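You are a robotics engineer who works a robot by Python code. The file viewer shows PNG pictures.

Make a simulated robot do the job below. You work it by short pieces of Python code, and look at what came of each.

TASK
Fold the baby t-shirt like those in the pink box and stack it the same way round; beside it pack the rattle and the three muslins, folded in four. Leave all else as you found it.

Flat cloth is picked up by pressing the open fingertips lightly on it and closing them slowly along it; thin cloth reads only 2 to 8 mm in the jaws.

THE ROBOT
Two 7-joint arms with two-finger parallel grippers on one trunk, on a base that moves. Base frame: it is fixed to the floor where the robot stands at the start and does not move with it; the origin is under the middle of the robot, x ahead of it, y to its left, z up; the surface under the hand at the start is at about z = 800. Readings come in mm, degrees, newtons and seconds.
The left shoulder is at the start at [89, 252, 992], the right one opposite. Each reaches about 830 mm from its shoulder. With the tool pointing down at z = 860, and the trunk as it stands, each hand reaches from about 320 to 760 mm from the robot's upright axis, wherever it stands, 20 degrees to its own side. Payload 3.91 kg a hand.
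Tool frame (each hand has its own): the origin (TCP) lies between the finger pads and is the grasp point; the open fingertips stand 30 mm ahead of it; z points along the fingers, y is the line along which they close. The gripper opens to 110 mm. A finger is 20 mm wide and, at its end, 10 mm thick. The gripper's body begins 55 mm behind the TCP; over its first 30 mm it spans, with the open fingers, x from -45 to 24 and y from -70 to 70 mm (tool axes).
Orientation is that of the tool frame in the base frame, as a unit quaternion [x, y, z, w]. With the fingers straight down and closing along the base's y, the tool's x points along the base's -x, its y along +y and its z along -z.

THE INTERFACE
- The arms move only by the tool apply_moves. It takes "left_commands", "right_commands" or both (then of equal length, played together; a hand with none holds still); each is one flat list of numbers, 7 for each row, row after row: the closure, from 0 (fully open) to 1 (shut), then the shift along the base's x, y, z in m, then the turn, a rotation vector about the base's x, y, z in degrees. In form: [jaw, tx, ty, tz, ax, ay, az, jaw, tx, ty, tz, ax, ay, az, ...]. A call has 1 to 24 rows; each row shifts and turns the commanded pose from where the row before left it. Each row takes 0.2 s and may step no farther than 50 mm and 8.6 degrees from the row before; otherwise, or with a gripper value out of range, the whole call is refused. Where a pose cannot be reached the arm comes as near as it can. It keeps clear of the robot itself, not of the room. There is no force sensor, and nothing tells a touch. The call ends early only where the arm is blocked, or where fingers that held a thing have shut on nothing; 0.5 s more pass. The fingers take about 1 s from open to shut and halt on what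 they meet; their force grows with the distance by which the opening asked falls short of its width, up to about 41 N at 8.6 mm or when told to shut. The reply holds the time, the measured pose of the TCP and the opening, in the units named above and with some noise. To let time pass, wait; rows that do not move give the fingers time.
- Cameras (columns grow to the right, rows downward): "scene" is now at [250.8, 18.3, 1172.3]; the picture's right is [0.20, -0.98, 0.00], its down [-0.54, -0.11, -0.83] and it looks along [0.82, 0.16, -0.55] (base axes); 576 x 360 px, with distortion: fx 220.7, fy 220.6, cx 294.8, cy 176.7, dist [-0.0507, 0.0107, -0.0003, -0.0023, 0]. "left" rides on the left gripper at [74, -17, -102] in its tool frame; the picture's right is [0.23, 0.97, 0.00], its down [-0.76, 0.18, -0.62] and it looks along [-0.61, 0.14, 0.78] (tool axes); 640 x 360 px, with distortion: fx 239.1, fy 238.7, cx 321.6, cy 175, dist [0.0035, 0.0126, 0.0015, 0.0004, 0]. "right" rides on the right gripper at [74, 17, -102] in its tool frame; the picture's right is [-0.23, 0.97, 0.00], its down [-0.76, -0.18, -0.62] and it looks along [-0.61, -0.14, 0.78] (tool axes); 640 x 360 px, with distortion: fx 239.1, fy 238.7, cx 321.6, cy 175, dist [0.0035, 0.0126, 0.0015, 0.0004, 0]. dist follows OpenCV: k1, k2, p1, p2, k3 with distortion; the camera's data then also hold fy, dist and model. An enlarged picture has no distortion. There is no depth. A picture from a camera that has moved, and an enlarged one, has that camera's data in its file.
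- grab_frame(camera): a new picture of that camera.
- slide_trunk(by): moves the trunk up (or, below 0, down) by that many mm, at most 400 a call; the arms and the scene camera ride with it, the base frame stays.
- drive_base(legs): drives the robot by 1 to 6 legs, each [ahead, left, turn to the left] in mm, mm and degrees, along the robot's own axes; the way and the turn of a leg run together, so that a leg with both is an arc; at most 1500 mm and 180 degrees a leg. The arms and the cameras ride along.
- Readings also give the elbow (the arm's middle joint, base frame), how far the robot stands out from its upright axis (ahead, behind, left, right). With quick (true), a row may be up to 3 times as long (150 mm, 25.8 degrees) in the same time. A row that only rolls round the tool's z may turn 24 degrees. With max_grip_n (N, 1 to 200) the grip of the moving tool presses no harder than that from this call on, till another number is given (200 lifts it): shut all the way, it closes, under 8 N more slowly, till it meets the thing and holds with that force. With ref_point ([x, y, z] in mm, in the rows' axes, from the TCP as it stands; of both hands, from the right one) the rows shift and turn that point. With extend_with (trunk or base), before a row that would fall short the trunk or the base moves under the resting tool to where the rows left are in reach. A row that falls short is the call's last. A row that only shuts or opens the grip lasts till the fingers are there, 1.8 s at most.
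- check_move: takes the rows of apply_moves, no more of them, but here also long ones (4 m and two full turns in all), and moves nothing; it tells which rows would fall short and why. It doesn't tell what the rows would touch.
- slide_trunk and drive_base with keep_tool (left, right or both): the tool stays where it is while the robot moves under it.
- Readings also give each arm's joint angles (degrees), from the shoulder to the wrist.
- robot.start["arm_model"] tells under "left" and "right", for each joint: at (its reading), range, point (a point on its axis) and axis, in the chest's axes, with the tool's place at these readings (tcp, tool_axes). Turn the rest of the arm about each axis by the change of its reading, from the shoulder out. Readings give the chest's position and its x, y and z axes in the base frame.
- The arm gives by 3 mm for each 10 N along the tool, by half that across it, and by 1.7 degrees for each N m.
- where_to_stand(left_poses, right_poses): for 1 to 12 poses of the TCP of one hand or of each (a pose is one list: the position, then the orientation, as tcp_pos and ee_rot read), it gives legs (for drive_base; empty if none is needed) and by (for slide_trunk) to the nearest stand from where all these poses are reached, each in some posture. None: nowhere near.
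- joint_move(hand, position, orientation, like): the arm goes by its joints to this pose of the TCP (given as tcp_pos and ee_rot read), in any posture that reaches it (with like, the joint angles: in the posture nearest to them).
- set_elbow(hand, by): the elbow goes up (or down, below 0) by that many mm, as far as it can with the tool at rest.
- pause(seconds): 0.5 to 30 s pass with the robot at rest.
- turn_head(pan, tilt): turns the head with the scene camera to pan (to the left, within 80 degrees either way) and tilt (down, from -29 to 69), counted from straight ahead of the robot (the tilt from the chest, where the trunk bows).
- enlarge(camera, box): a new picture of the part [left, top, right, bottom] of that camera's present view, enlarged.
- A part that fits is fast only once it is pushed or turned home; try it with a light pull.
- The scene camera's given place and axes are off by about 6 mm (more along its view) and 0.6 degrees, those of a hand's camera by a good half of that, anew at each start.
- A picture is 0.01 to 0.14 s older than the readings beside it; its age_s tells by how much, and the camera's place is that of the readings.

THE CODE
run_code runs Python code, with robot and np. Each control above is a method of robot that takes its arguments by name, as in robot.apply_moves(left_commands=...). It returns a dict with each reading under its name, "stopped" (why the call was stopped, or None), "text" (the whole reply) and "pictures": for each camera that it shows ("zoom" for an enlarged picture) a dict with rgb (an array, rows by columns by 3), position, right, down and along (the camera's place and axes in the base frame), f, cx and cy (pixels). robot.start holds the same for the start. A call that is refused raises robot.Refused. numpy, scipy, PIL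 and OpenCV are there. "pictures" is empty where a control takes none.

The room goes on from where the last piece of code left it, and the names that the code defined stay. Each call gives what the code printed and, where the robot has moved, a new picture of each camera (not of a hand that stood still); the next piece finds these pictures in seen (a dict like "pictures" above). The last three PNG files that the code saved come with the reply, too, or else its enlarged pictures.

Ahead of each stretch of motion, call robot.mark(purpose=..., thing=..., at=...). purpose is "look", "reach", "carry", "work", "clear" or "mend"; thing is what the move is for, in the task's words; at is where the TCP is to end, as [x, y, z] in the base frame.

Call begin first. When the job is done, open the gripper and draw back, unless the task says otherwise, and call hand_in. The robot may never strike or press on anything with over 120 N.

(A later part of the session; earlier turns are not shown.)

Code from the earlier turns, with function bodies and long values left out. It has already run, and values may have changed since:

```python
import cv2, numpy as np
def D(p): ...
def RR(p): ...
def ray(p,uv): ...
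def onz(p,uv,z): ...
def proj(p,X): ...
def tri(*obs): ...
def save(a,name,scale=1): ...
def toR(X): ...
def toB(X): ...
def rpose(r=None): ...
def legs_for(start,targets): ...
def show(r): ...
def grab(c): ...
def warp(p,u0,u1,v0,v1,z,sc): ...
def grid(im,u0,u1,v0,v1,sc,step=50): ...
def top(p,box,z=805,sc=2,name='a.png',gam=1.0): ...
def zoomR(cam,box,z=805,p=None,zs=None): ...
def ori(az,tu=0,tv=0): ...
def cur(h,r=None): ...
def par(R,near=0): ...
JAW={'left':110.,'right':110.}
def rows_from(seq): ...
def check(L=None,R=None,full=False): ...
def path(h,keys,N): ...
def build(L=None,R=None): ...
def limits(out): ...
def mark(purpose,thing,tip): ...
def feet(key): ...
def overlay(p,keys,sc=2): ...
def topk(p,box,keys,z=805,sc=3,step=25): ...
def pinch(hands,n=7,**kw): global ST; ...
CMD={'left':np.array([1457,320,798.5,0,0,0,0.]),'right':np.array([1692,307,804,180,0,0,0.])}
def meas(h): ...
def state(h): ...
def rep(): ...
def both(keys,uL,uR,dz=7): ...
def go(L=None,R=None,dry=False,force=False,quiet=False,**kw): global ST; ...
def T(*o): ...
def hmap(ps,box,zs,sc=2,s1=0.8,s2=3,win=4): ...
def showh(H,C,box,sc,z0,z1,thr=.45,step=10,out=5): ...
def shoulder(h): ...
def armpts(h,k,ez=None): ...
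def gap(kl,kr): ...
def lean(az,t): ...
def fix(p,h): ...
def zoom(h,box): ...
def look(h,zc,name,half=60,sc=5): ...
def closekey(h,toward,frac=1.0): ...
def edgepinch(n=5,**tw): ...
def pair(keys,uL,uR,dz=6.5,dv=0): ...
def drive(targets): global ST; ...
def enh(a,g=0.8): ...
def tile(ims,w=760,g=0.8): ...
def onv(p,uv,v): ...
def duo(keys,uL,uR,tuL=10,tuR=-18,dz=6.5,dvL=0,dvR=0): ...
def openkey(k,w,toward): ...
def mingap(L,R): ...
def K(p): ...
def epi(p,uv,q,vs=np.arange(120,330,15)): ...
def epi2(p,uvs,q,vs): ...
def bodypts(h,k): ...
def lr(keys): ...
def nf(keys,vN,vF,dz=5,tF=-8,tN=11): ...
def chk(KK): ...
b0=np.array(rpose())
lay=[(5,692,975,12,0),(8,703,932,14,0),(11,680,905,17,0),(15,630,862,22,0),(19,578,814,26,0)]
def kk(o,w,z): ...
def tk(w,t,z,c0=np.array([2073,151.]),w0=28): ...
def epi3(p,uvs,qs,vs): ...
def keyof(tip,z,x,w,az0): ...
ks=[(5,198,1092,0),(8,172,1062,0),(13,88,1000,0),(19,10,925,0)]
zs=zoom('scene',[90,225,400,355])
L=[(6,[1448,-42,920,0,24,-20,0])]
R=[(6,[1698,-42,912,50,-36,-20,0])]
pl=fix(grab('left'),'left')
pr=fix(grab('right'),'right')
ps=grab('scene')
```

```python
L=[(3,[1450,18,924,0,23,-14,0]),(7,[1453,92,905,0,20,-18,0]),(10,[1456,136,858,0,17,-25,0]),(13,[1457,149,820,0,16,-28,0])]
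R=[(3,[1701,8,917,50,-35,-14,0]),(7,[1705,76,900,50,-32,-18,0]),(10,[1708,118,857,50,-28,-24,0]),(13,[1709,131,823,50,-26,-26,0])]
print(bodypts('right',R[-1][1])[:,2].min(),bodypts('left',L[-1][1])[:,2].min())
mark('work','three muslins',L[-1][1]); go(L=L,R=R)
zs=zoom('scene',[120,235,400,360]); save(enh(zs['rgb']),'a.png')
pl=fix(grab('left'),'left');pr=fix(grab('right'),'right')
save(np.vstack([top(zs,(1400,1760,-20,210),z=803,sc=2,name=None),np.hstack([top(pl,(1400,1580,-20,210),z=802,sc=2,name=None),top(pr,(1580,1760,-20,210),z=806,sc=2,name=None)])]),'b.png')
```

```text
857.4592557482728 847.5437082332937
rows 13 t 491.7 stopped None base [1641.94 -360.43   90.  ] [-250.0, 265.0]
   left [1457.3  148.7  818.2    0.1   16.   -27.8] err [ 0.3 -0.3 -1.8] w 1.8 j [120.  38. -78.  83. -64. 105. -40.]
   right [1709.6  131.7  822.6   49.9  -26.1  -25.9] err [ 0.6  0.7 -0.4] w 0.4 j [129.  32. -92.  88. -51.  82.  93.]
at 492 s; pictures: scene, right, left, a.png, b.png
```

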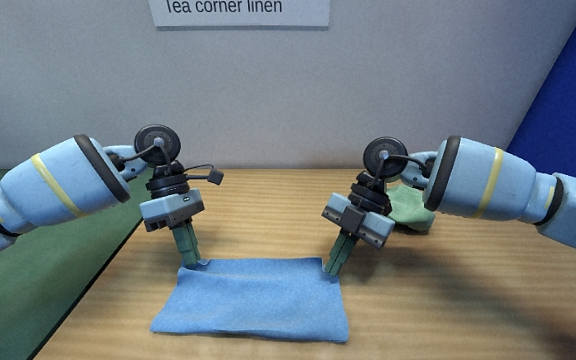

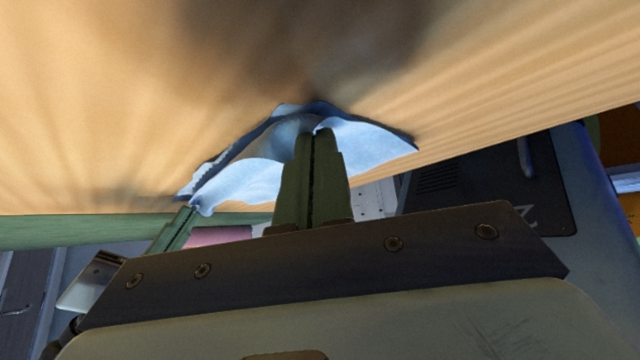

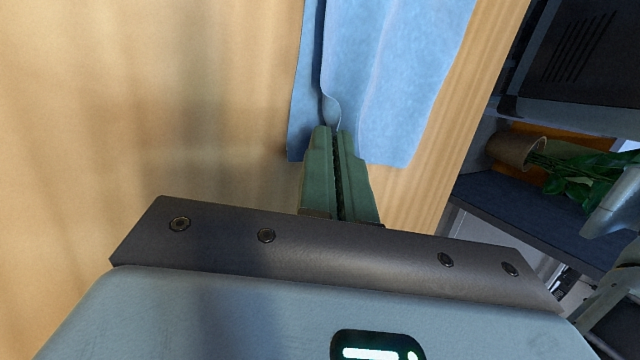

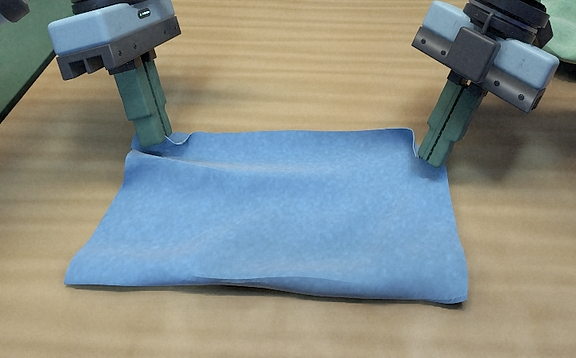

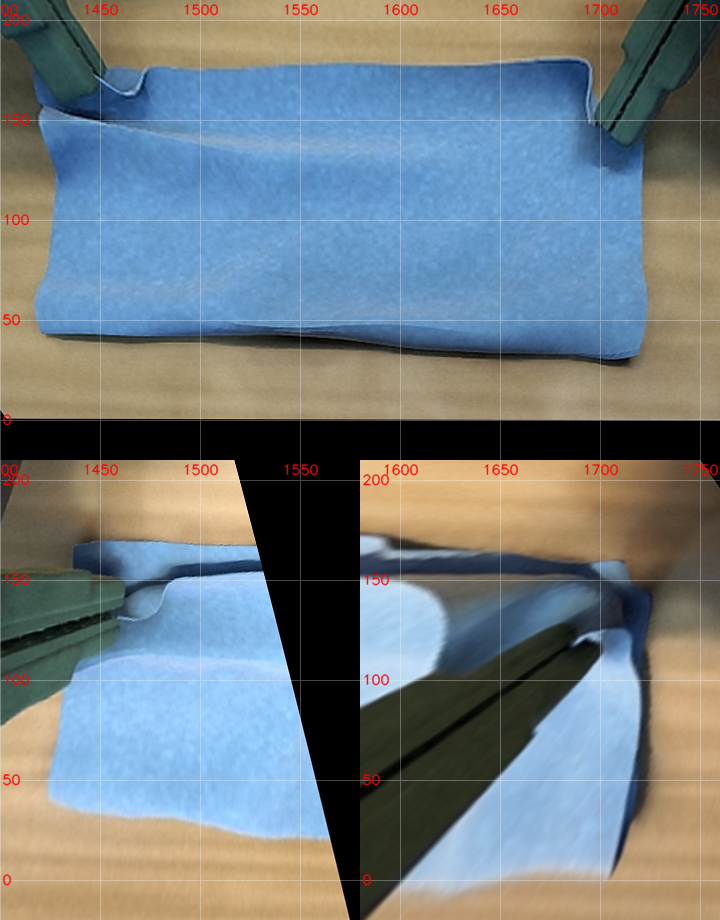

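```python
uM=1574
print(chk(dict(L=[(1,[1480,80,880,-50,5,5,60]),(2,[uM,50,800,-90,0,12,60])],R=[(1,[1690,150,880,75,-10,-8,60]),(2,[uM+5,146,804,90,0,-7,60])])))
kl=[1455,156,812,0,16,-28,0]; kr=[1709,136,816,50,-26,-26,0]
kl2=openkey(kl,16,(0,1)); kr2=[1710,136,818,50,-26,-26,14]
L0=[(2,kl2),(4,[1430,166,836,0,14,-22,16]),(6,[1420,150,880,-10,8,-10,30])]
R0=[(2,kr2),(4,[1730,142,842,52,-22,-18,16]),(6,[1742,145,890,58,-12,-10,30])]
mark('work','three muslins',kl); go(L=[(2,kl)],R=[(2,kr)],quiet=True)
mark('clear','three muslins',L0[-1][1]); go(L=L0,R=R0)
zs=zoom('scene',[120,235,400,360]); save(enh(zs['rgb']),'a.png')
pl=fix(grab('left'),'left');pr=fix(grab('right'),'right')
save(np.vstack([top(zs,(1400,1760,-20,210),z=803,sc=2,name=None),np.hstack([top(pl,(1400,1580,-20,210),z=802,sc=2,name=None),top(pr,(1580,1760,-20,210),z=806,sc=2,name=None)])]),'b.png')
```

```text
([109, 31], 'every row is in reach')
rows 6 t 494.1 stopped None base [1641.92 -360.33   90.  ] [-250.0, 265.0]
   left [1419.5  150.2  879.    -9.9    8.1   -9.9] err [-0.5  0.2 -1. ] w 29.7 j [129.  45. -76.  97. -73. 105. -44.]
   right [1742.6  146.1  890.3   58.1  -12.   -10.2] err [0.6 1.1 0.3] w 29.5 j [142.  32. -92.  94. -62.  89.  94.]
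at 494 s; pictures: scene, right, left, a.png, b.png
```

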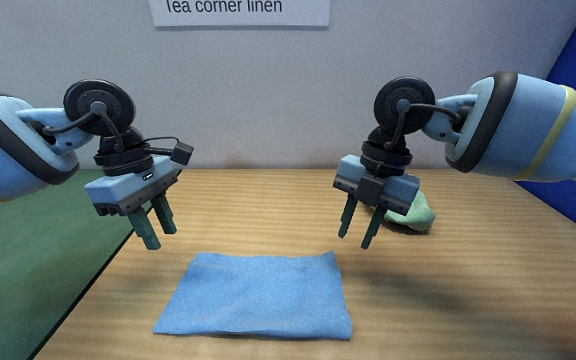

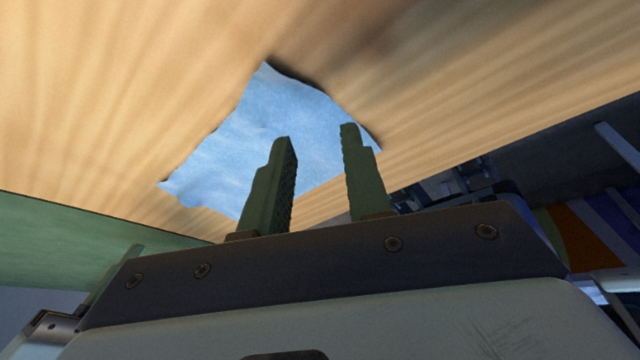

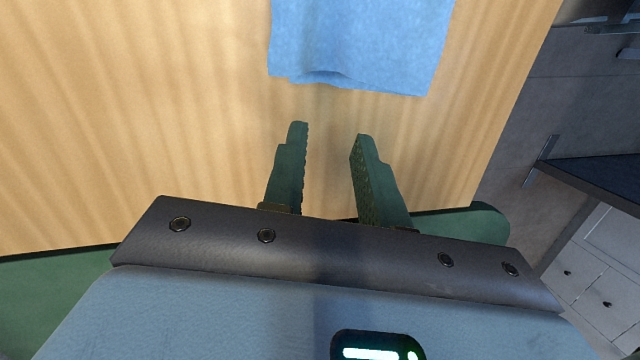

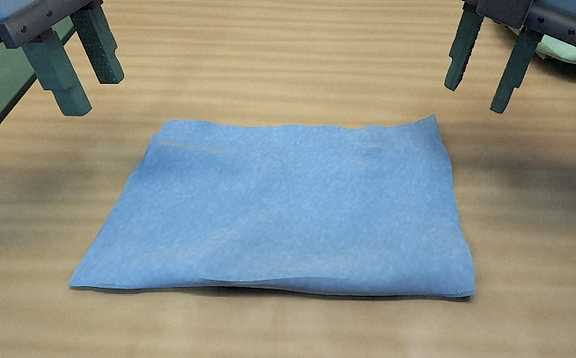

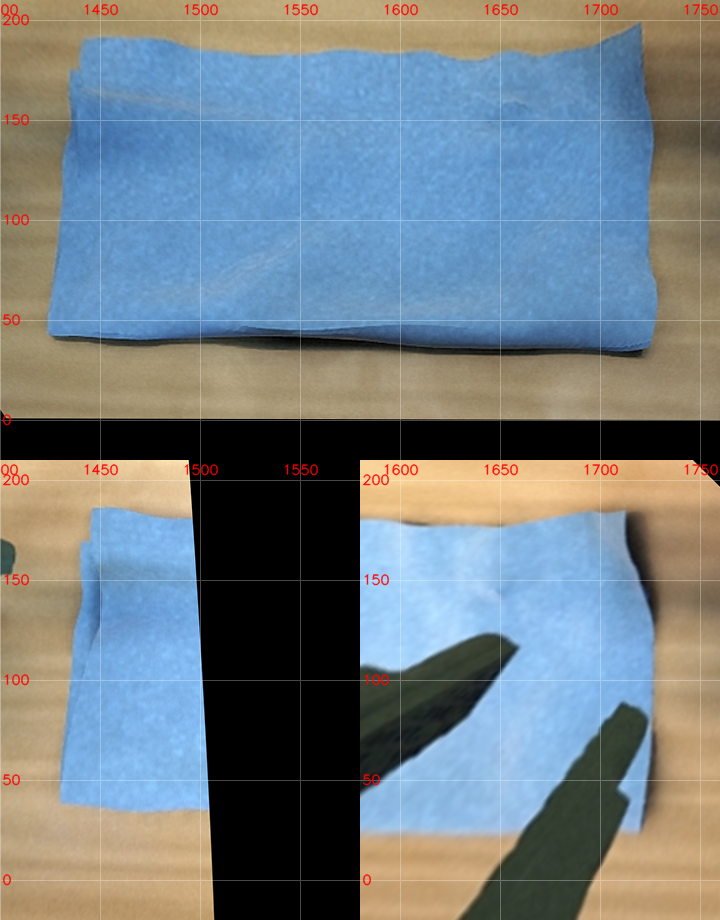

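```python
L=[(7,[1490,55,872,-62,0,10,56]),(13,[1580,54,828,-92,0,13,60])]
R=[(7,[1670,160,876,78,-2,-8,56]),(13,[1583,150,832,88,0,-8,60])]
g=mingap(L,R);print(g)
if g[0]>20:
    mark('reach','three muslins',[1580,54,800]); go(L=L,R=R)
    pl=fix(grab('left'),'left');pr=fix(grab('right'),'right')
    save(np.vstack([topk(pl,(1400,1760,0,210),[state('left'),state('right')],z=804,sc=2.5),topk(pr,(1400,1760,0,210),[state('left'),state('right')],z=807,sc=2.5)]),'a.png')
```

```text
(35, 'body', 'body', 11)
rows 15 t 498.2 stopped None base [1641.94 -360.43   90.  ] [-250.0, 265.0]
   left [1581.    53.8  826.7  -92.1    0.    13. ] err [ 1.  -0.2 -1.3] w 58.7 j [128.  25. -82. 127. -96.  98. -81.]
   right [1584.3  150.6  831.9   88.     0.3   -7.9] err [ 1.3  0.6 -0.1] w 60.5 j [137.   0. -96.  73. -70.  91.  74.]
at 498 s; pictures: scene, right, left, a.png
```

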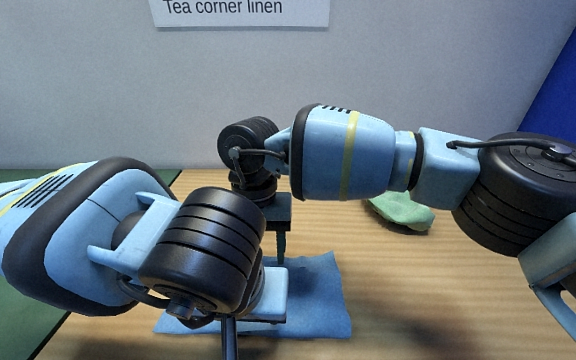

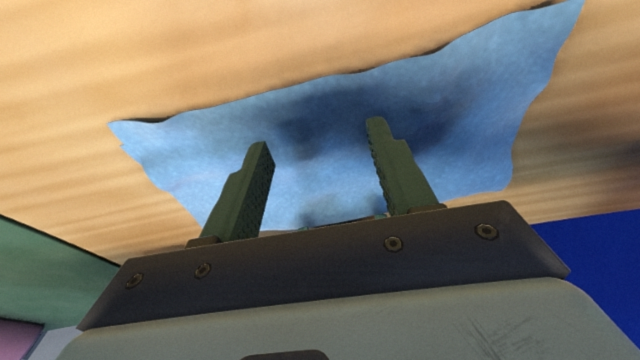

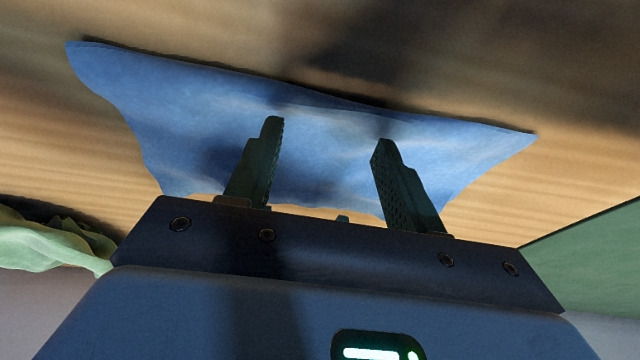

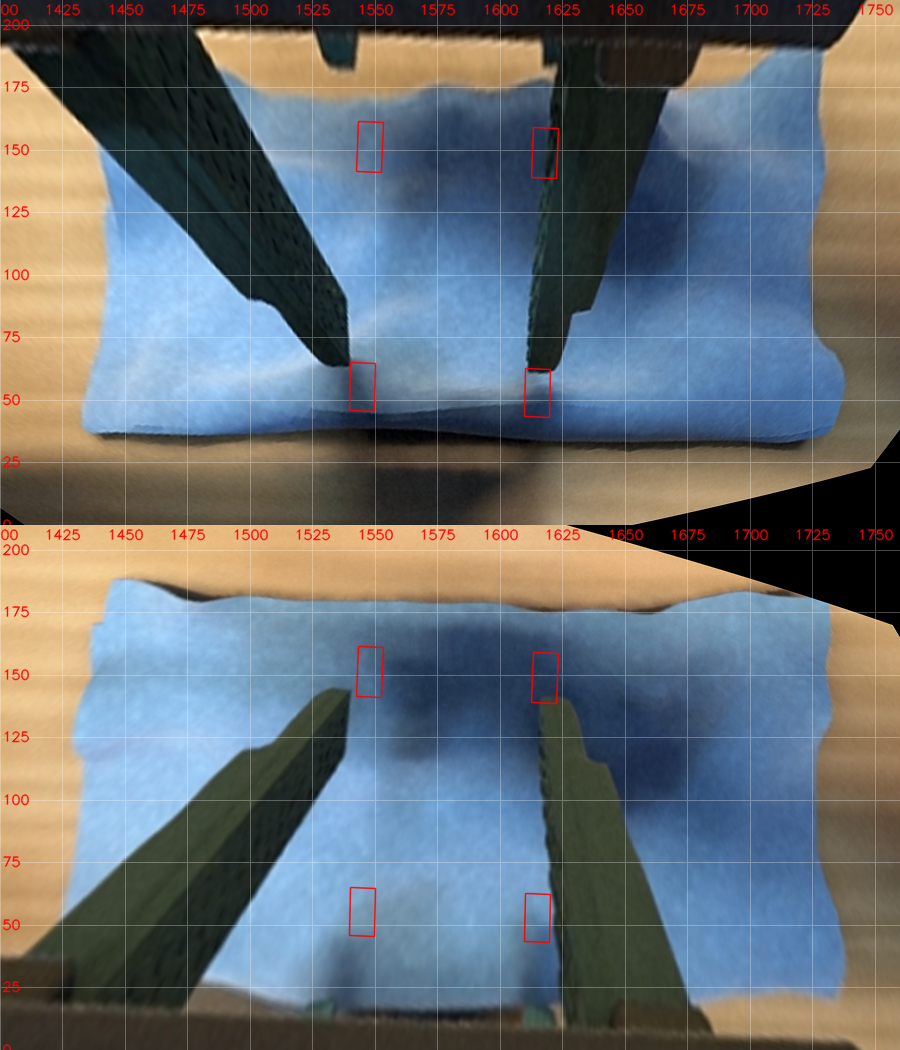

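```python
kl=[1581.5,58,797,-92,0,13,60];kr=[1582.5,148,800,88,0,-8,60]
print(gap(kl,kr))
go(L=[(3,kl[:2]+[810]+kl[3:]),(5,kl)],R=[(3,kr[:2]+[812]+kr[3:]),(5,kr)])
eL=(meas('left')-state('left'))[2]; eR=(meas('right')-state('right'))[2]
kl[2]-=5.5-eL; kr[2]-=5.5-eR
mark('work','three muslins',kl)
go(L=[(1,kl),(6,kl[:6]+[34])],R=[(1,kr),(6,kr[:6]+[34])])
zl=zoom('left',[200,50,460,200]); zr=zoom('right',[190,50,450,200])
save(np.vstack([enh(zl['rgb']),enh(zr['rgb'])]),'a.png')
```

```text
(29, 'body', 'body')
rows 5 t 499.7 stopped None base [1641.94 -360.43   90.  ] [-250.0, 265.0]
   left [1582.7   57.8  802.1  -92.     0.5   13.3] err [ 1.2 -0.2  5.1] w 58.7 j [ 125.   25.  -85.  127. -101.   97.  -81.]
   right [1583.3  148.6  806.3   87.9   -0.4   -7.7] err [0.8 0.6 6.3] w 57.6 j [135.   1. -97.  74. -72.  88.  74.]
rows 6 t 501.8 stopped None base [1641.94 -360.43   90.  ] [-250.0, 265.0]
   left [1583.3   57.1  801.8  -91.8    0.4   13.4] err [ 1.8 -0.9  5.2] w 33.9 j [ 126.   25.  -85.  127. -101.   97.  -80.]
   right [1582.7  148.   806.1   87.9   -0.2   -7.8] err [0.2 0.  5.3] w 33.7 j [135.   1. -97.  74. -72.  88.  74.]
at 502 s; pictures: scene, right, left, a.png
```

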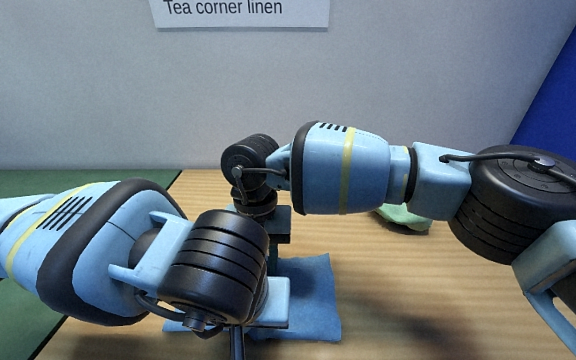

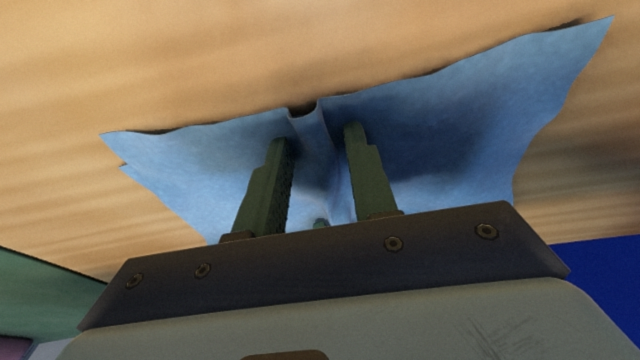

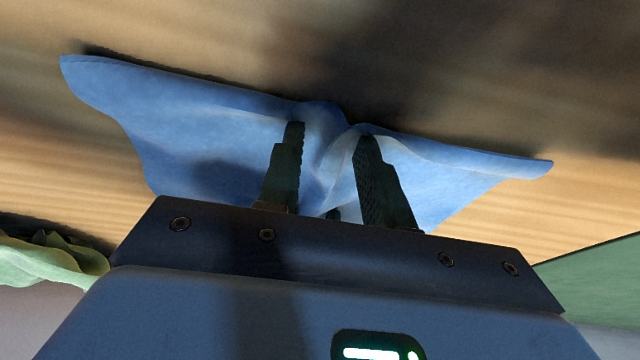

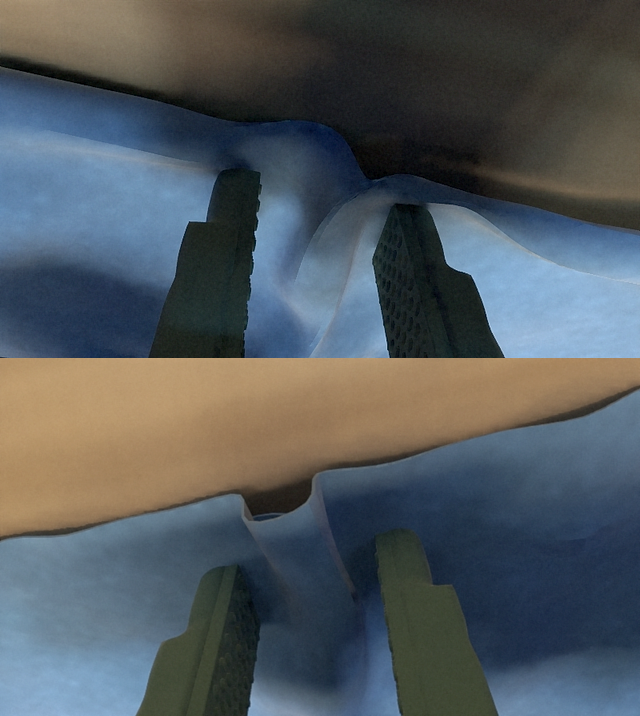

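```python
kl2=kl[:2]+[kl[2]+3]+kl[3:6]+[0];kr2=kr[:2]+[kr[2]+3]+kr[3:6]+[0]
go(L=[(4,kl[:6]+[10]),(6,kl2),(8,kl2)],R=[(4,kr[:6]+[10]),(6,kr2),(8,kr2)])
def nf2(keys,vN,vF,dz=5,tF=-7,tN=13,dtu=0):
    "left near, right far; keys: n,u,z,tu,w"
    return dict(L=[(n,[u,vN,z,-90,tu+dtu,tN,w]) for n,u,z,tu,w in keys],R=[(n,[u,vF,z+dz,90,tu,tF,w]) for n,u,z,tu,w in keys])
lay=[(1,600,1015,0,0),(5,712,945,12,0),(8,690,915,16,0),(13,635,870,22,0),(18,578,824,26,0),(20,560,860,22,0)]
b0=rpose()
for ub,vb in ((520,-495),(545,-495),(570,-495),(545,-480)):
    du,dv=b0[0]-ub,b0[1]-vb
    print(ub,vb,chk(nf2([(n,u+du,z,tu,w) for n,u,z,tu,w in lay],-62+dv,28+dv)))
```

```text
rows 8 t 504.2 stopped stopped in row 4 (left hand): the held thing left the tool; the commanded pose is now the measured one base [1641.94 -360.43   90.  ] [-251.0, 264.0]
   left [1582.3   58.2  802.3  -92.2    0.5   13.2] err [0. 0. 0.] w 8.6 j [ 126.   25.  -84.  127. -100.   97.  -81.]
   right [1583.2  148.6  806.6   88.    -0.4   -7.9] err [0. 0. 0.] w 12.3 j [135.   1. -97.  74. -72.  88.  74.]
time_s: 504.2
left_tcp_pos: [1562.8, -251.4, 831.5]
left_ee_rot: [-0.617, 0.778, 0.071, 0.09]
left_grip_width: 8.6
left_joint angles: [125.5, 25.1, -84.5, 127.2, -100.4, 96.7, -81.2]
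left_elbow: [1259.8, -199.9, 990.9]
right_tcp_pos: [1583.5, -152.2, 836.3]
right_ee_rot: [0.781, 0.621, -0.055, 0.042]
right_grip_width: 12.3
right_joint angles: [135.0, 0.9, -96.6, 74.4, -72.1, 88.3, 74.2]
right_elbow: [1845.0, -299.1, 1039.1]
left joints allow a turn about the tool's z of: [90.0, -250.0]
right joints allow a turn about the tool's z of: [100.0, -240.0]
trunk travel left (down, up): [-251.0, 264.0
Traceback (most recent call last):
  File "code192", line 2, in <module>
    go(L=[(4,kl[:6]+[10]),(6,kl2),(8,kl2)],R=[(4,kr[:6]+[10]),(6,kr2),(8,kr2)])
    ~~^^^^^^^^^^^^^^^^^^^^^^^^^^^^^^^^^^^^^^^^^^^^^^^^^^^^^^^^^^^^^^^^^^^^^^^^^
  File "code26", line 23, in go
    if r['stopped']: print(r['text'][:600]); raise RuntimeError('stopped: '+str(r['stopped']))
                                             ^^^^^^^^^^^^^^^^^^^^^^^^^^^^^^^^^^^^^^^^^^^^^^^^^
RuntimeError: stopped: stopped in row 4 (left hand): the held thing left the tool; the commanded pose is now the measured one
at 504 s; pictures: scene, right, left
```

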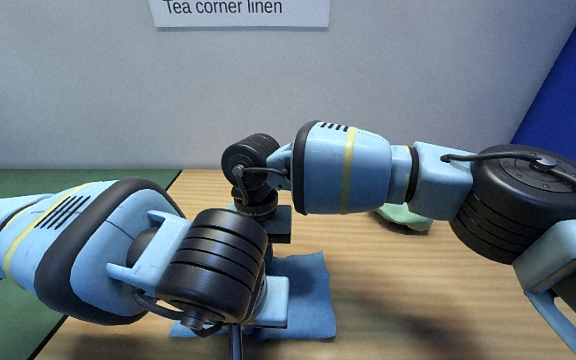

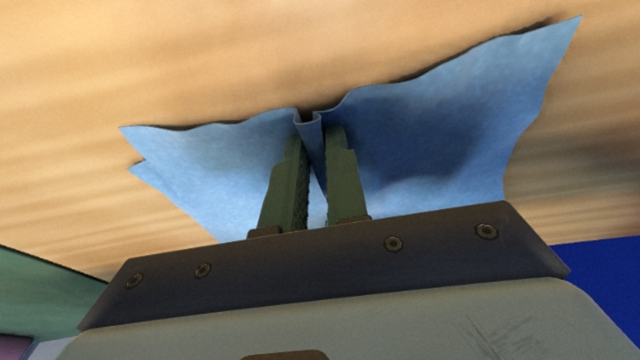

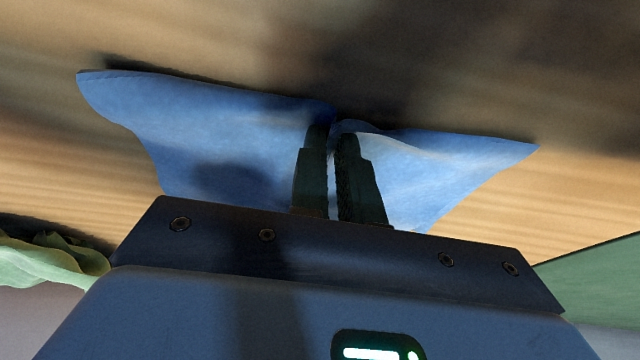

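```python
zl=zoom('left',[260,80,420,200]); zr=zoom('right',[240,80,400,200])
save(np.vstack([enh(zl['rgb']),enh(zr['rgb'])]),'a.png'); print(JAW,CMD)
```

```text
{'left': np.float64(0.0), 'right': np.float64(0.0)} {'left': None, 'right': None}
at 504 s; pictures: a.png
```

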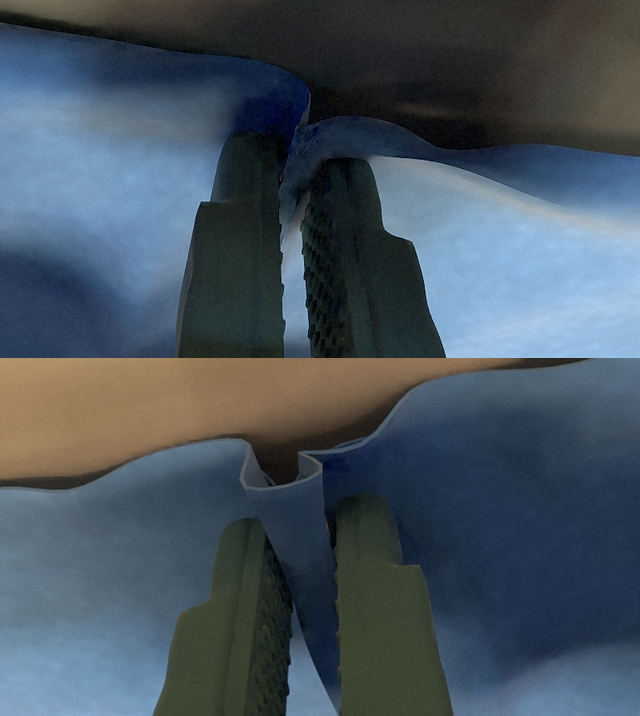

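```python
JAW['left']=9.;JAW['right']=12.
kl=list(meas('left'));kr=list(meas('right'));kl[2]-=1;kr[2]-=1;kl[6]=0;kr[6]=0
go(L=[(2,kl),(4,kl)],R=[(2,kr),(4,kr)])
def nf2(keys,vN,vF,dz=5,tF=-7,tN=13,dtu=0):
    "left near, right far; keys: n,u,z,tu,w"
    return dict(L=[(n,[u,vN,z,-90,tu+dtu,tN,w]) for n,u,z,tu,w in keys],R=[(n,[u,vF,z+dz,90,tu,tF,w]) for n,u,z,tu,w in keys])
lay=[(1,600,1015,0,0),(5,712,945,12,0),(8,690,915,16,0),(13,635,870,22,0),(18,578,824,26,0),(20,560,860,22,0)]
b0=rpose()
for ub,vb in ((520,-495),(545,-495),(570,-495),(545,-480)):
    du,dv=b0[0]-ub,b0[1]-vb
    print(ub,vb,chk(nf2([(n,u+du,z,tu,w) for n,u,z,tu,w in lay],-62+dv,28+dv)))
```

```text
rows 4 t 505.6 stopped None base [1641.94 -360.43   90.  ] [-251.0, 264.0]
   left [1582.2   58.2  802.1  -92.2    0.4   13.4] err [-0.1  0.   0.8] w 2.4 j [ 126.   25.  -85.  127. -101.   97.  -81.]
   right [1582.9  148.5  806.5   88.    -0.4   -7.8] err [-0.3 -0.1  0.9] w 11.0 j [135.   1. -97.  74. -72.  88.  74.]
520 -495 ([16, 12, 21, 23, 23, 23], 'every row is in reach')
545 -495 ([19, 17, 23, 23, 23, 23], 'every row is in reach')
570 -495 ([20, 20, 25, 23, 23, 23], 'every row is in reach')
545 -480 ([23, 21, 25, 23, 23, 23], 'every row is in reach')
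at 506 s; pictures: scene, left
```

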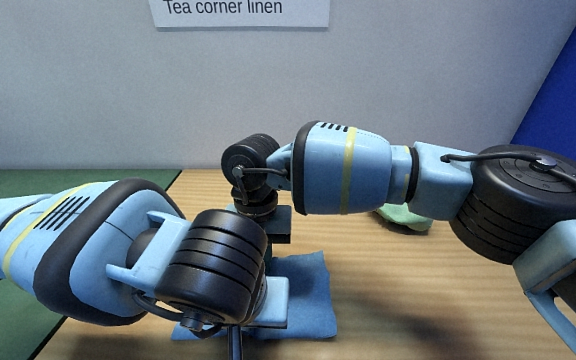

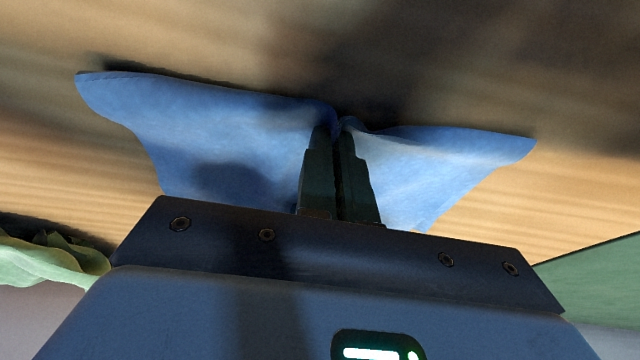

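```python
L=[(4,[1582,57,832,-92,0,14,0])];R=[(4,[1583,149,836,88,0,-8,0])]
mark('work','three muslins',L[-1][1]); go(L=L,R=R)
zl=zoom('left',[230,60,450,200]); zr=zoom('right',[210,60,430,200])
save(np.vstack([enh(zl['rgb']),enh(zr['rgb'])]),'a.png')
```

```text
rows 4 t 506.8 stopped None base [1641.94 -360.43   90.  ] [-251.0, 264.0]
   left [1582.1   57.1  831.9  -92.3    0.1   13.7] err [ 0.1  0.1 -0.1] w 2.4 j [128.  24. -82. 127. -96.  99. -81.]
   right [1582.8  148.6  835.1   88.     0.1   -7.8] err [-0.2 -0.4 -0.9] w 11.0 j [137.   0. -95.  73. -70.  91.  74.]
at 507 s; pictures: scene, right, left, a.png
```

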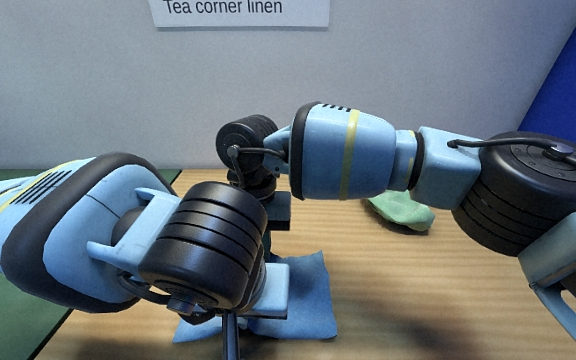

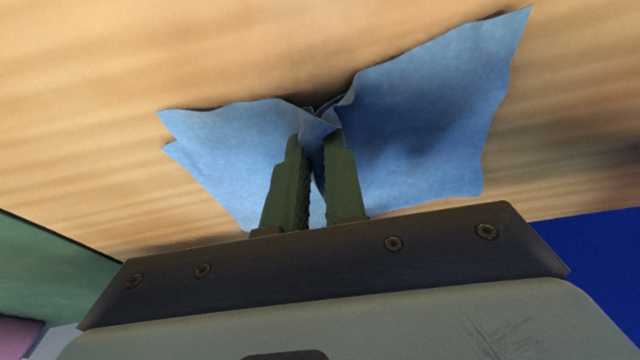

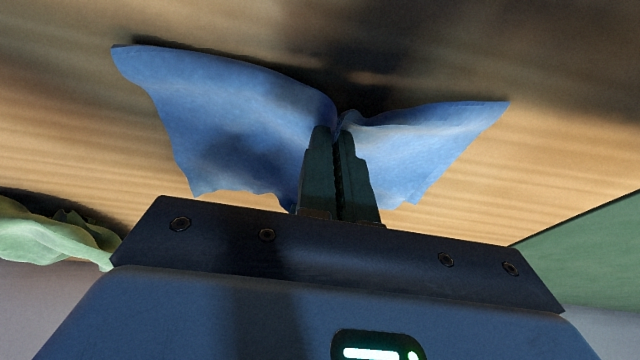

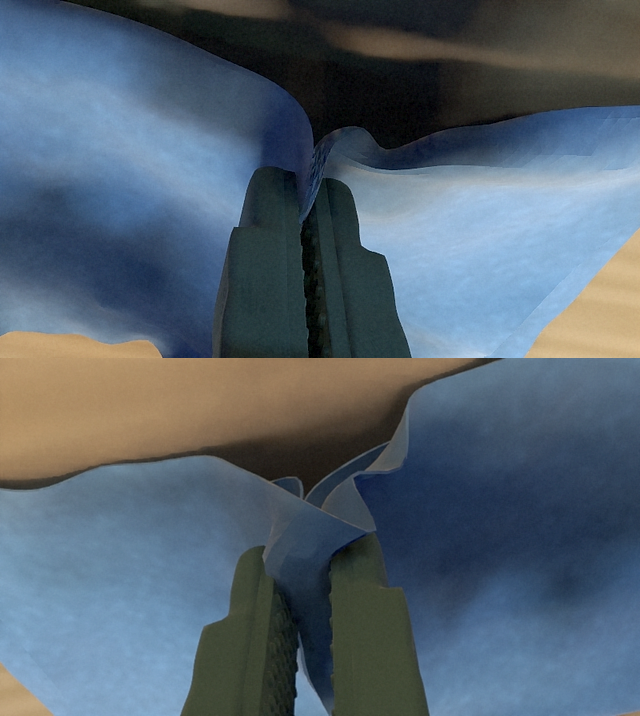

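```python
L=[(7,[1592,60,945,-91,2,14,0]),(12,[1655,64,1015,-90,7,14,0])];R=[(7,[1593,152,950,89,-2,-7,0]),(12,[1656,156,1020,90,-3,-7,0])]
g=mingap(L,R);print(g)
if g[0]>18:
    mark('work','three muslins',L[-1][1]); go(L=L,R=R)
    zs=zoom('scene',[220,170,400,330]); save(enh(zs['rgb']),'a.png')
    zl=zoom('left',[220,0,440,200]); zr=zoom('right',[210,0,430,200])
    save(np.vstack([enh(zl['rgb']),enh(zr['rgb'])]),'b.png')
```

```text
(31, 'body', 'body', 6)
rows 12 t 510.0 stopped None base [1641.94 -360.43   90.  ] [-251.0, 264.0]
   left [1654.8   64.5 1014.   -89.9    7.1   13.8] err [-0.2  0.5 -1. ] w 2.4 j [150.  14. -72. 105. -76. 100. -85.]
   right [1656.3  156.2 1018.9   89.8   -2.8   -7.1] err [ 0.3  0.2 -1.1] w 11.0 j [151.   9. -84.  68. -62. 108.  66.]
at 511 s; pictures: scene, right, left, a.png, b.png
```

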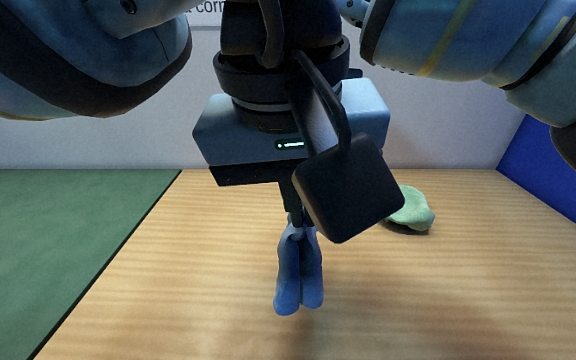

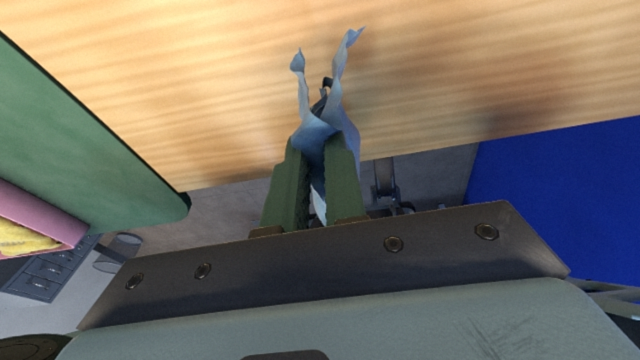

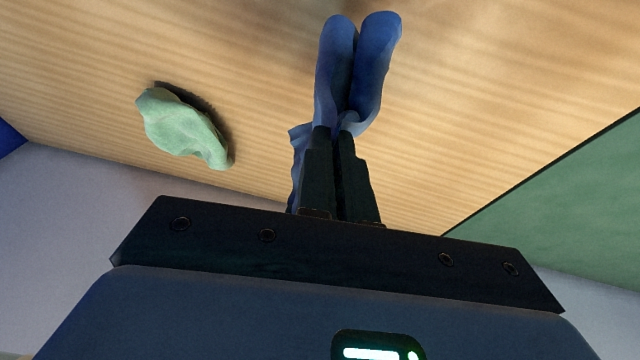

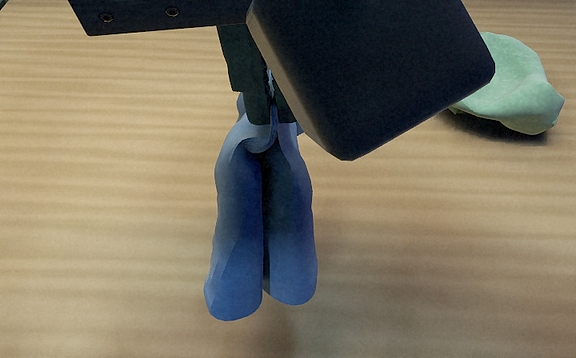

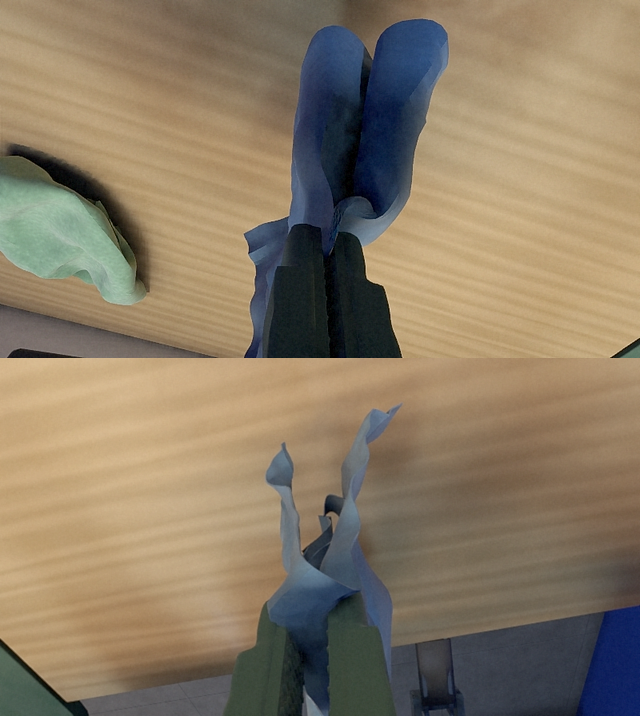

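```python
zr=zoom('right',[280,20,380,125]); save(enh(zr['rgb']),'a.png')
pl=fix(seen['left'],'left')
print(T((zs,(232,321),1),(pl,(382,11),1)),T((zs,(297,304),1),(pl,(338,14),1)))
pr=fix(seen['right'],'right')
for uv in ((363,27),(299,48),(326,78),(321,90)):
    print(uv,[np.round(toR(onz(pr,uv,z))) for z in (890,905)])
```

```text
(array([1633.55,   25.85,  889.6 ]), array([4., 4.])) (array([1669.73,   38.54,  883.62]), array([2.9, 2.9]))
(363, 27) [array([1698.,  177.,  890.]), array([1697.,  181.,  905.])]
(299, 48) [array([1636.,  174.,  890.]), array([1639.,  178.,  905.])]
(326, 78) [array([1655.,  139.,  890.]), array([1657.,  145.,  905.])]
(321, 90) [array([1647.,  127.,  890.]), array([1649.,  134.,  905.])]
at 511 s; pictures: a.png
```

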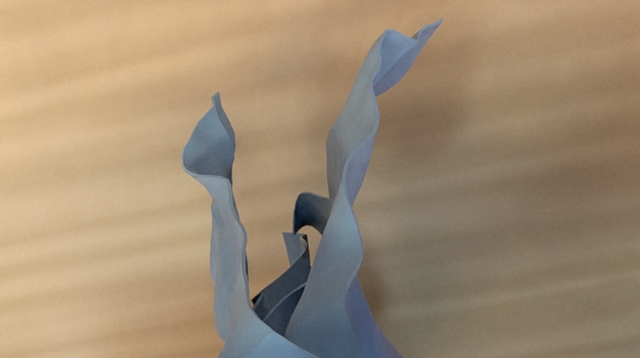

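```python
mark('carry','three muslins',[575,-60,1015])
drive([(1560,-490,90),(562,-490,90)])
pl=fix(grab('left'),'left');pr=fix(grab('right'),'right'); ps=grab('scene')
save(np.hstack([top(ps,(440,800,-150,120),z=812,sc=1.3,name=None),top(pl,(440,800,-150,120),z=812,sc=1.3,name=None),top(pr,(440,800,-150,120),z=816,sc=1.3,name=None)]),'a.png')
save(enh(zoom('right',[280,20,380,125])['rgb']),'b.png')
```

```text
t 520.7 stopped None base [ 565.93 -487.06   90.2 ] [-250.0, 265.0]
   left [ 580.6  -64.1 1014.   -89.7    7.    13.8] err [0. 0. 0.] w 2.4 j [150.  14. -72. 105. -76. 100. -85.]
   right [ 581.7   27.7 1018.7   89.8   -2.8   -7.1] err [0. 0. 0.] w 11.0 j [151.   9. -84.  68. -62. 108.  66.]
at 523 s; pictures: scene, right, left, a.png, b.png
```

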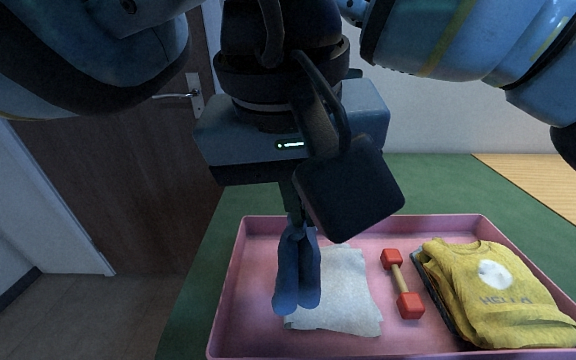

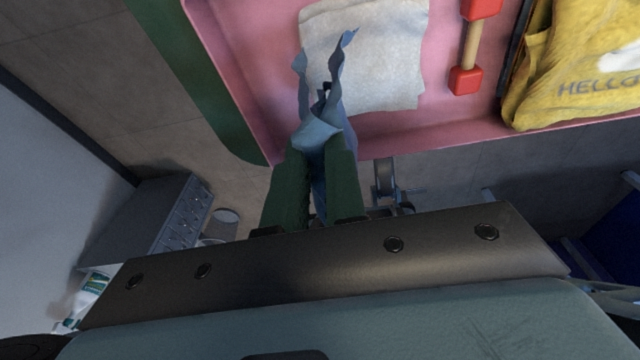

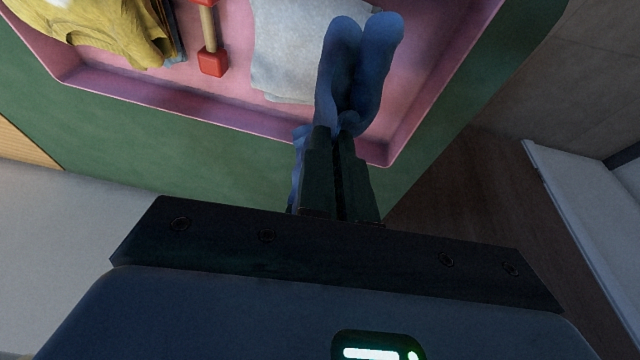

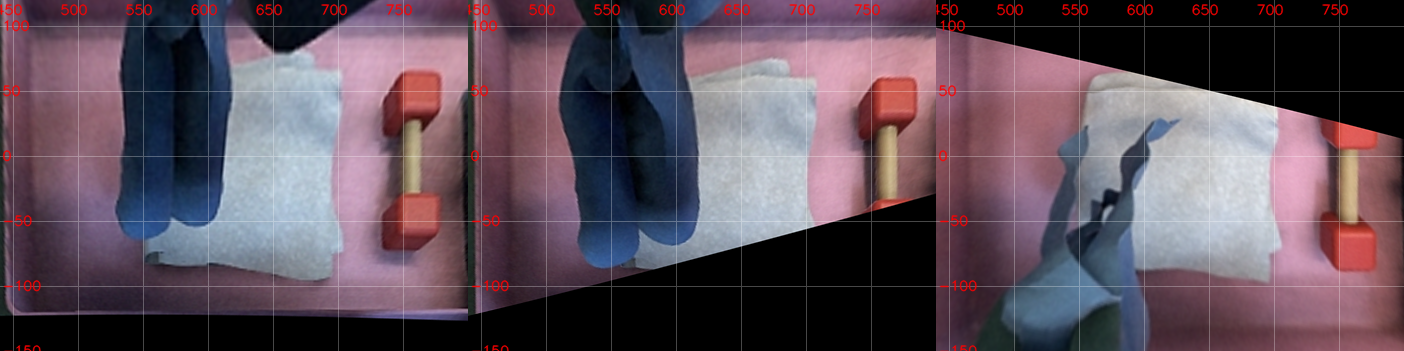

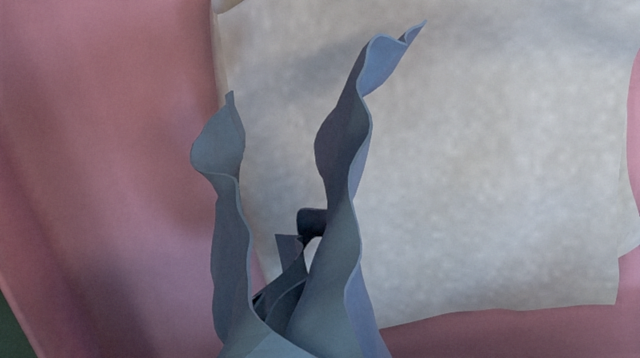

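```python
lay=[(6,690,990,10,0),(9,703,948,14,0),(12,672,922,17,0),(16,620,880,22,0),(20,569,829,26,0)]
KK=nf2(lay,-56,36,dz=4,tF=-7,tN=13,dtu=1)
KK['R']=[(n,k[:4]+[k[4]-d]+k[5:]) for (n,k),d in zip(KK['R'],(6,5,3,1,0))]
g=mingap(KK['L'],KK['R']);print(g)
for h,k in (('left',KK['L'][-1][1]),('right',KK['R'][-1][1])):
    P=bodypts(h,k); print(h,np.round(P[np.argsort(P[:,2])[:3]]).tolist())
if g[0]>18:
    mark('carry','three muslins',KK['L'][-1][1]); go(**KK)
    zs=zoom('scene',[220,200,440,350]); save(enh(zs['rgb']),'a.png')
```

```text
(24, 'body', 'body', 20)
left [[470.0, -94.0, 866.0], [466.0, -27.0, 881.0], [456.0, -101.0, 892.0]]
right [[470.0, 68.0, 875.0], [468.0, -1.0, 883.0], [456.0, 71.0, 902.0]]
rows 20 t 527.8 stopped None base [ 566.15 -487.12   90.2 ] [-250.0, 265.0]
   left [570.3 -56.4 829.  -90.   26.6  13.1] err [ 1.3 -0.4  0. ] w 2.4 j [ 126.   32.  -84.  128. -103.   70.  -82.]
   right [570.   36.2 832.4  90.   25.6  -7.1] err [ 1.   0.2 -0.6] w 11.0 j [ 144.   -9. -111.   63.  -67.  104.   66.]
at 528 s; pictures: scene, right, left, a.png
```

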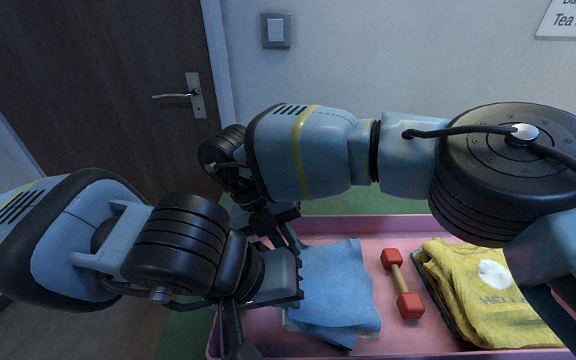

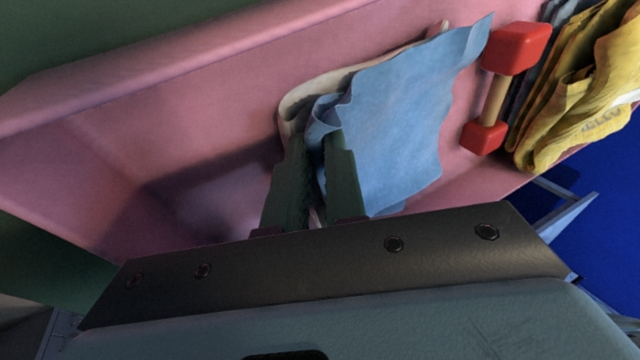

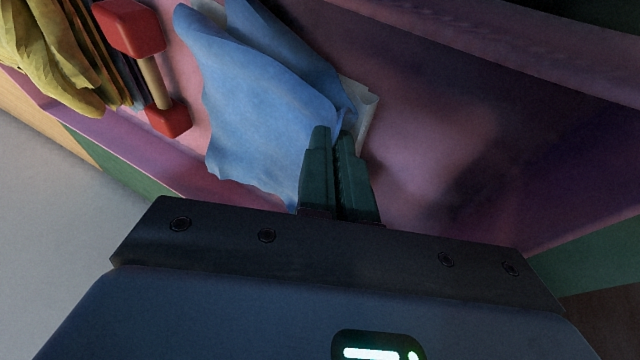

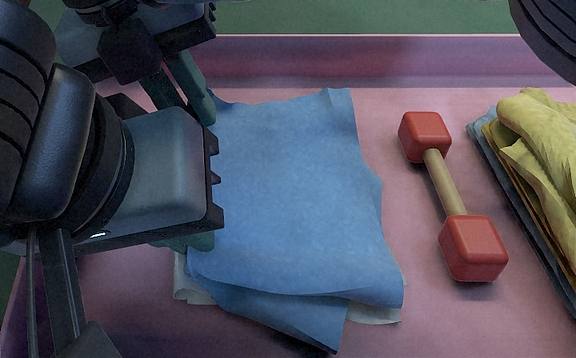

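```python
pl=fix(seen['left'],'left');pr=fix(seen['right'],'right')
save(np.hstack([top(zs,(500,790,-150,120),z=818,sc=1.6,name=None),top(pl,(500,790,-150,120),z=818,sc=1.6,name=None),top(pr,(500,790,-150,120),z=822,sc=1.6,name=None)]),'a.png')
save(np.vstack([enh(zoom('left',[160,0,420,150])['rgb']),enh(zoom('right',[260,0,520,160])['rgb'])]),'b.png')
```

```text
at 528 s; pictures: a.png, b.png
```

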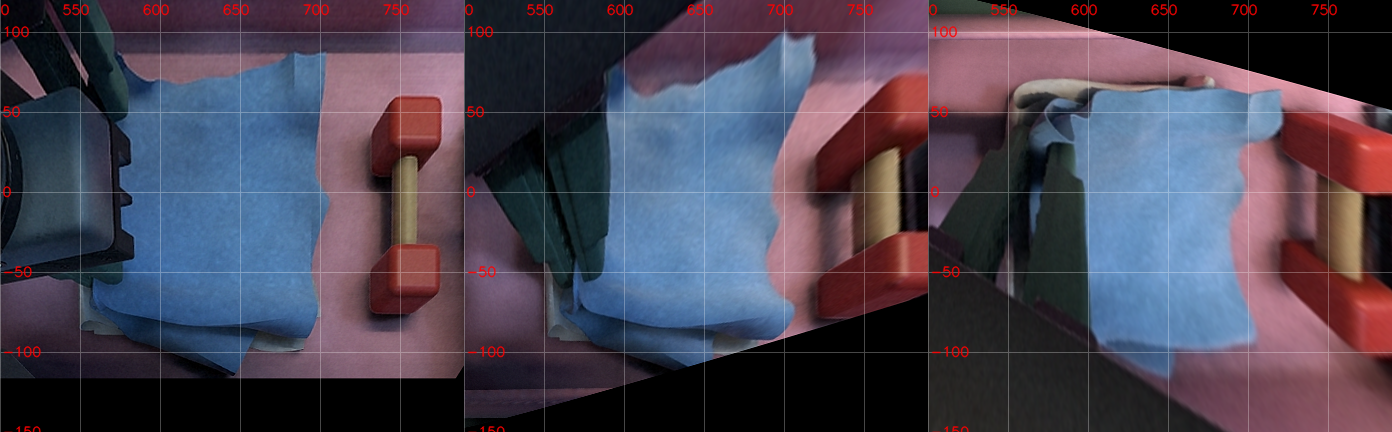

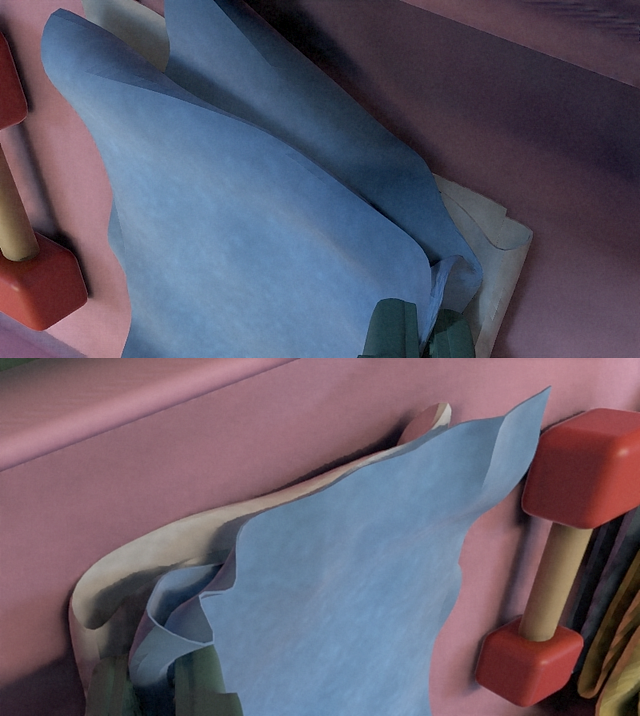

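```python
lay=[(4,610,900,23,0),(8,685,975,19,0),(11,734,982,18,0),(14,734,951,19,0),(18,690,925,21,0),(22,628,882,24,0),(27,562,831,26,0)]
KK=nf2(lay,-56,36,dz=4,tF=-7,tN=13,dtu=1)
KK['R']=[(n,k[:4]+[k[4]-d]+k[5:]) for (n,k),d in zip(KK['R'],(1,5,6,5,3,1,0))]
g=mingap(KK['L'],KK['R']);print(g)
for h,k in (('left',KK['L'][-1][1]),('right',KK['R'][-1][1])):
    P=bodypts(h,k); print(h,np.round(P[np.argsort(P[:,2])[:3]]).tolist())
go(**KK,dry=True)
```

```text
(18, 'body', 'fore', 11)
left [[463.0, -94.0, 868.0], [459.0, -27.0, 883.0], [449.0, -101.0, 894.0]]
right [[463.0, 68.0, 877.0], [461.0, -1.0, 885.0], [449.0, 71.0, 904.0]]
NOT MOVED 27 {'left': (31.0, 1.2), 'right': (31.5, 2.4)} every row is in reach
at 528 s; pictures: scene
```

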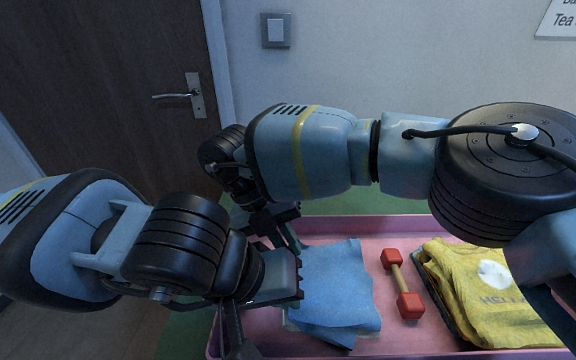

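```python
KK=nf2(lay,-56,36,dz=4,tF=-7,tN=14,dtu=1)
KK['R']=[(n,k[:4]+[k[4]-d]+k[5:]) for (n,k),d in zip(KK['R'],(2,7,10,9,5,2,0))]
g=mingap(KK['L'],KK['R']);print(g)
if g[0]>20:
    mark('mend','three muslins',KK['L'][-1][1]); go(**KK)
    zs=zoom('scene',[220,200,440,360]); save(enh(zs['rgb']),'a.png')
    pl=fix(grab('left'),'left');pr=fix(grab('right'),'right')
    save(np.hstack([top(zs,(500,790,-150,120),z=818,sc=1.6,name=None),top(pl,(500,790,-150,120),z=818,sc=1.6,name=None),top(pr,(500,790,-150,120),z=822,sc=1.6,name=None)]),'b.png')
```

```text
(24, 'body', 'body', 0)
rows 27 t 534.8 stopped None base [ 566.15 -487.12   90.2 ] [-250.0, 265.0]
   left [563.4 -56.5 830.3 -90.3  26.7  14. ] err [ 1.4 -0.5 -0.7] w 2.4 j [ 127.   33.  -85.  129. -103.   69.  -82.]
   right [562.6  36.  834.6  90.   25.7  -7. ] err [ 0.6 -0.  -0.4] w 11.0 j [ 143.  -10. -109.   61.  -68.  106.   66.]
at 535 s; pictures: scene, right, left, a.png, b.png
```

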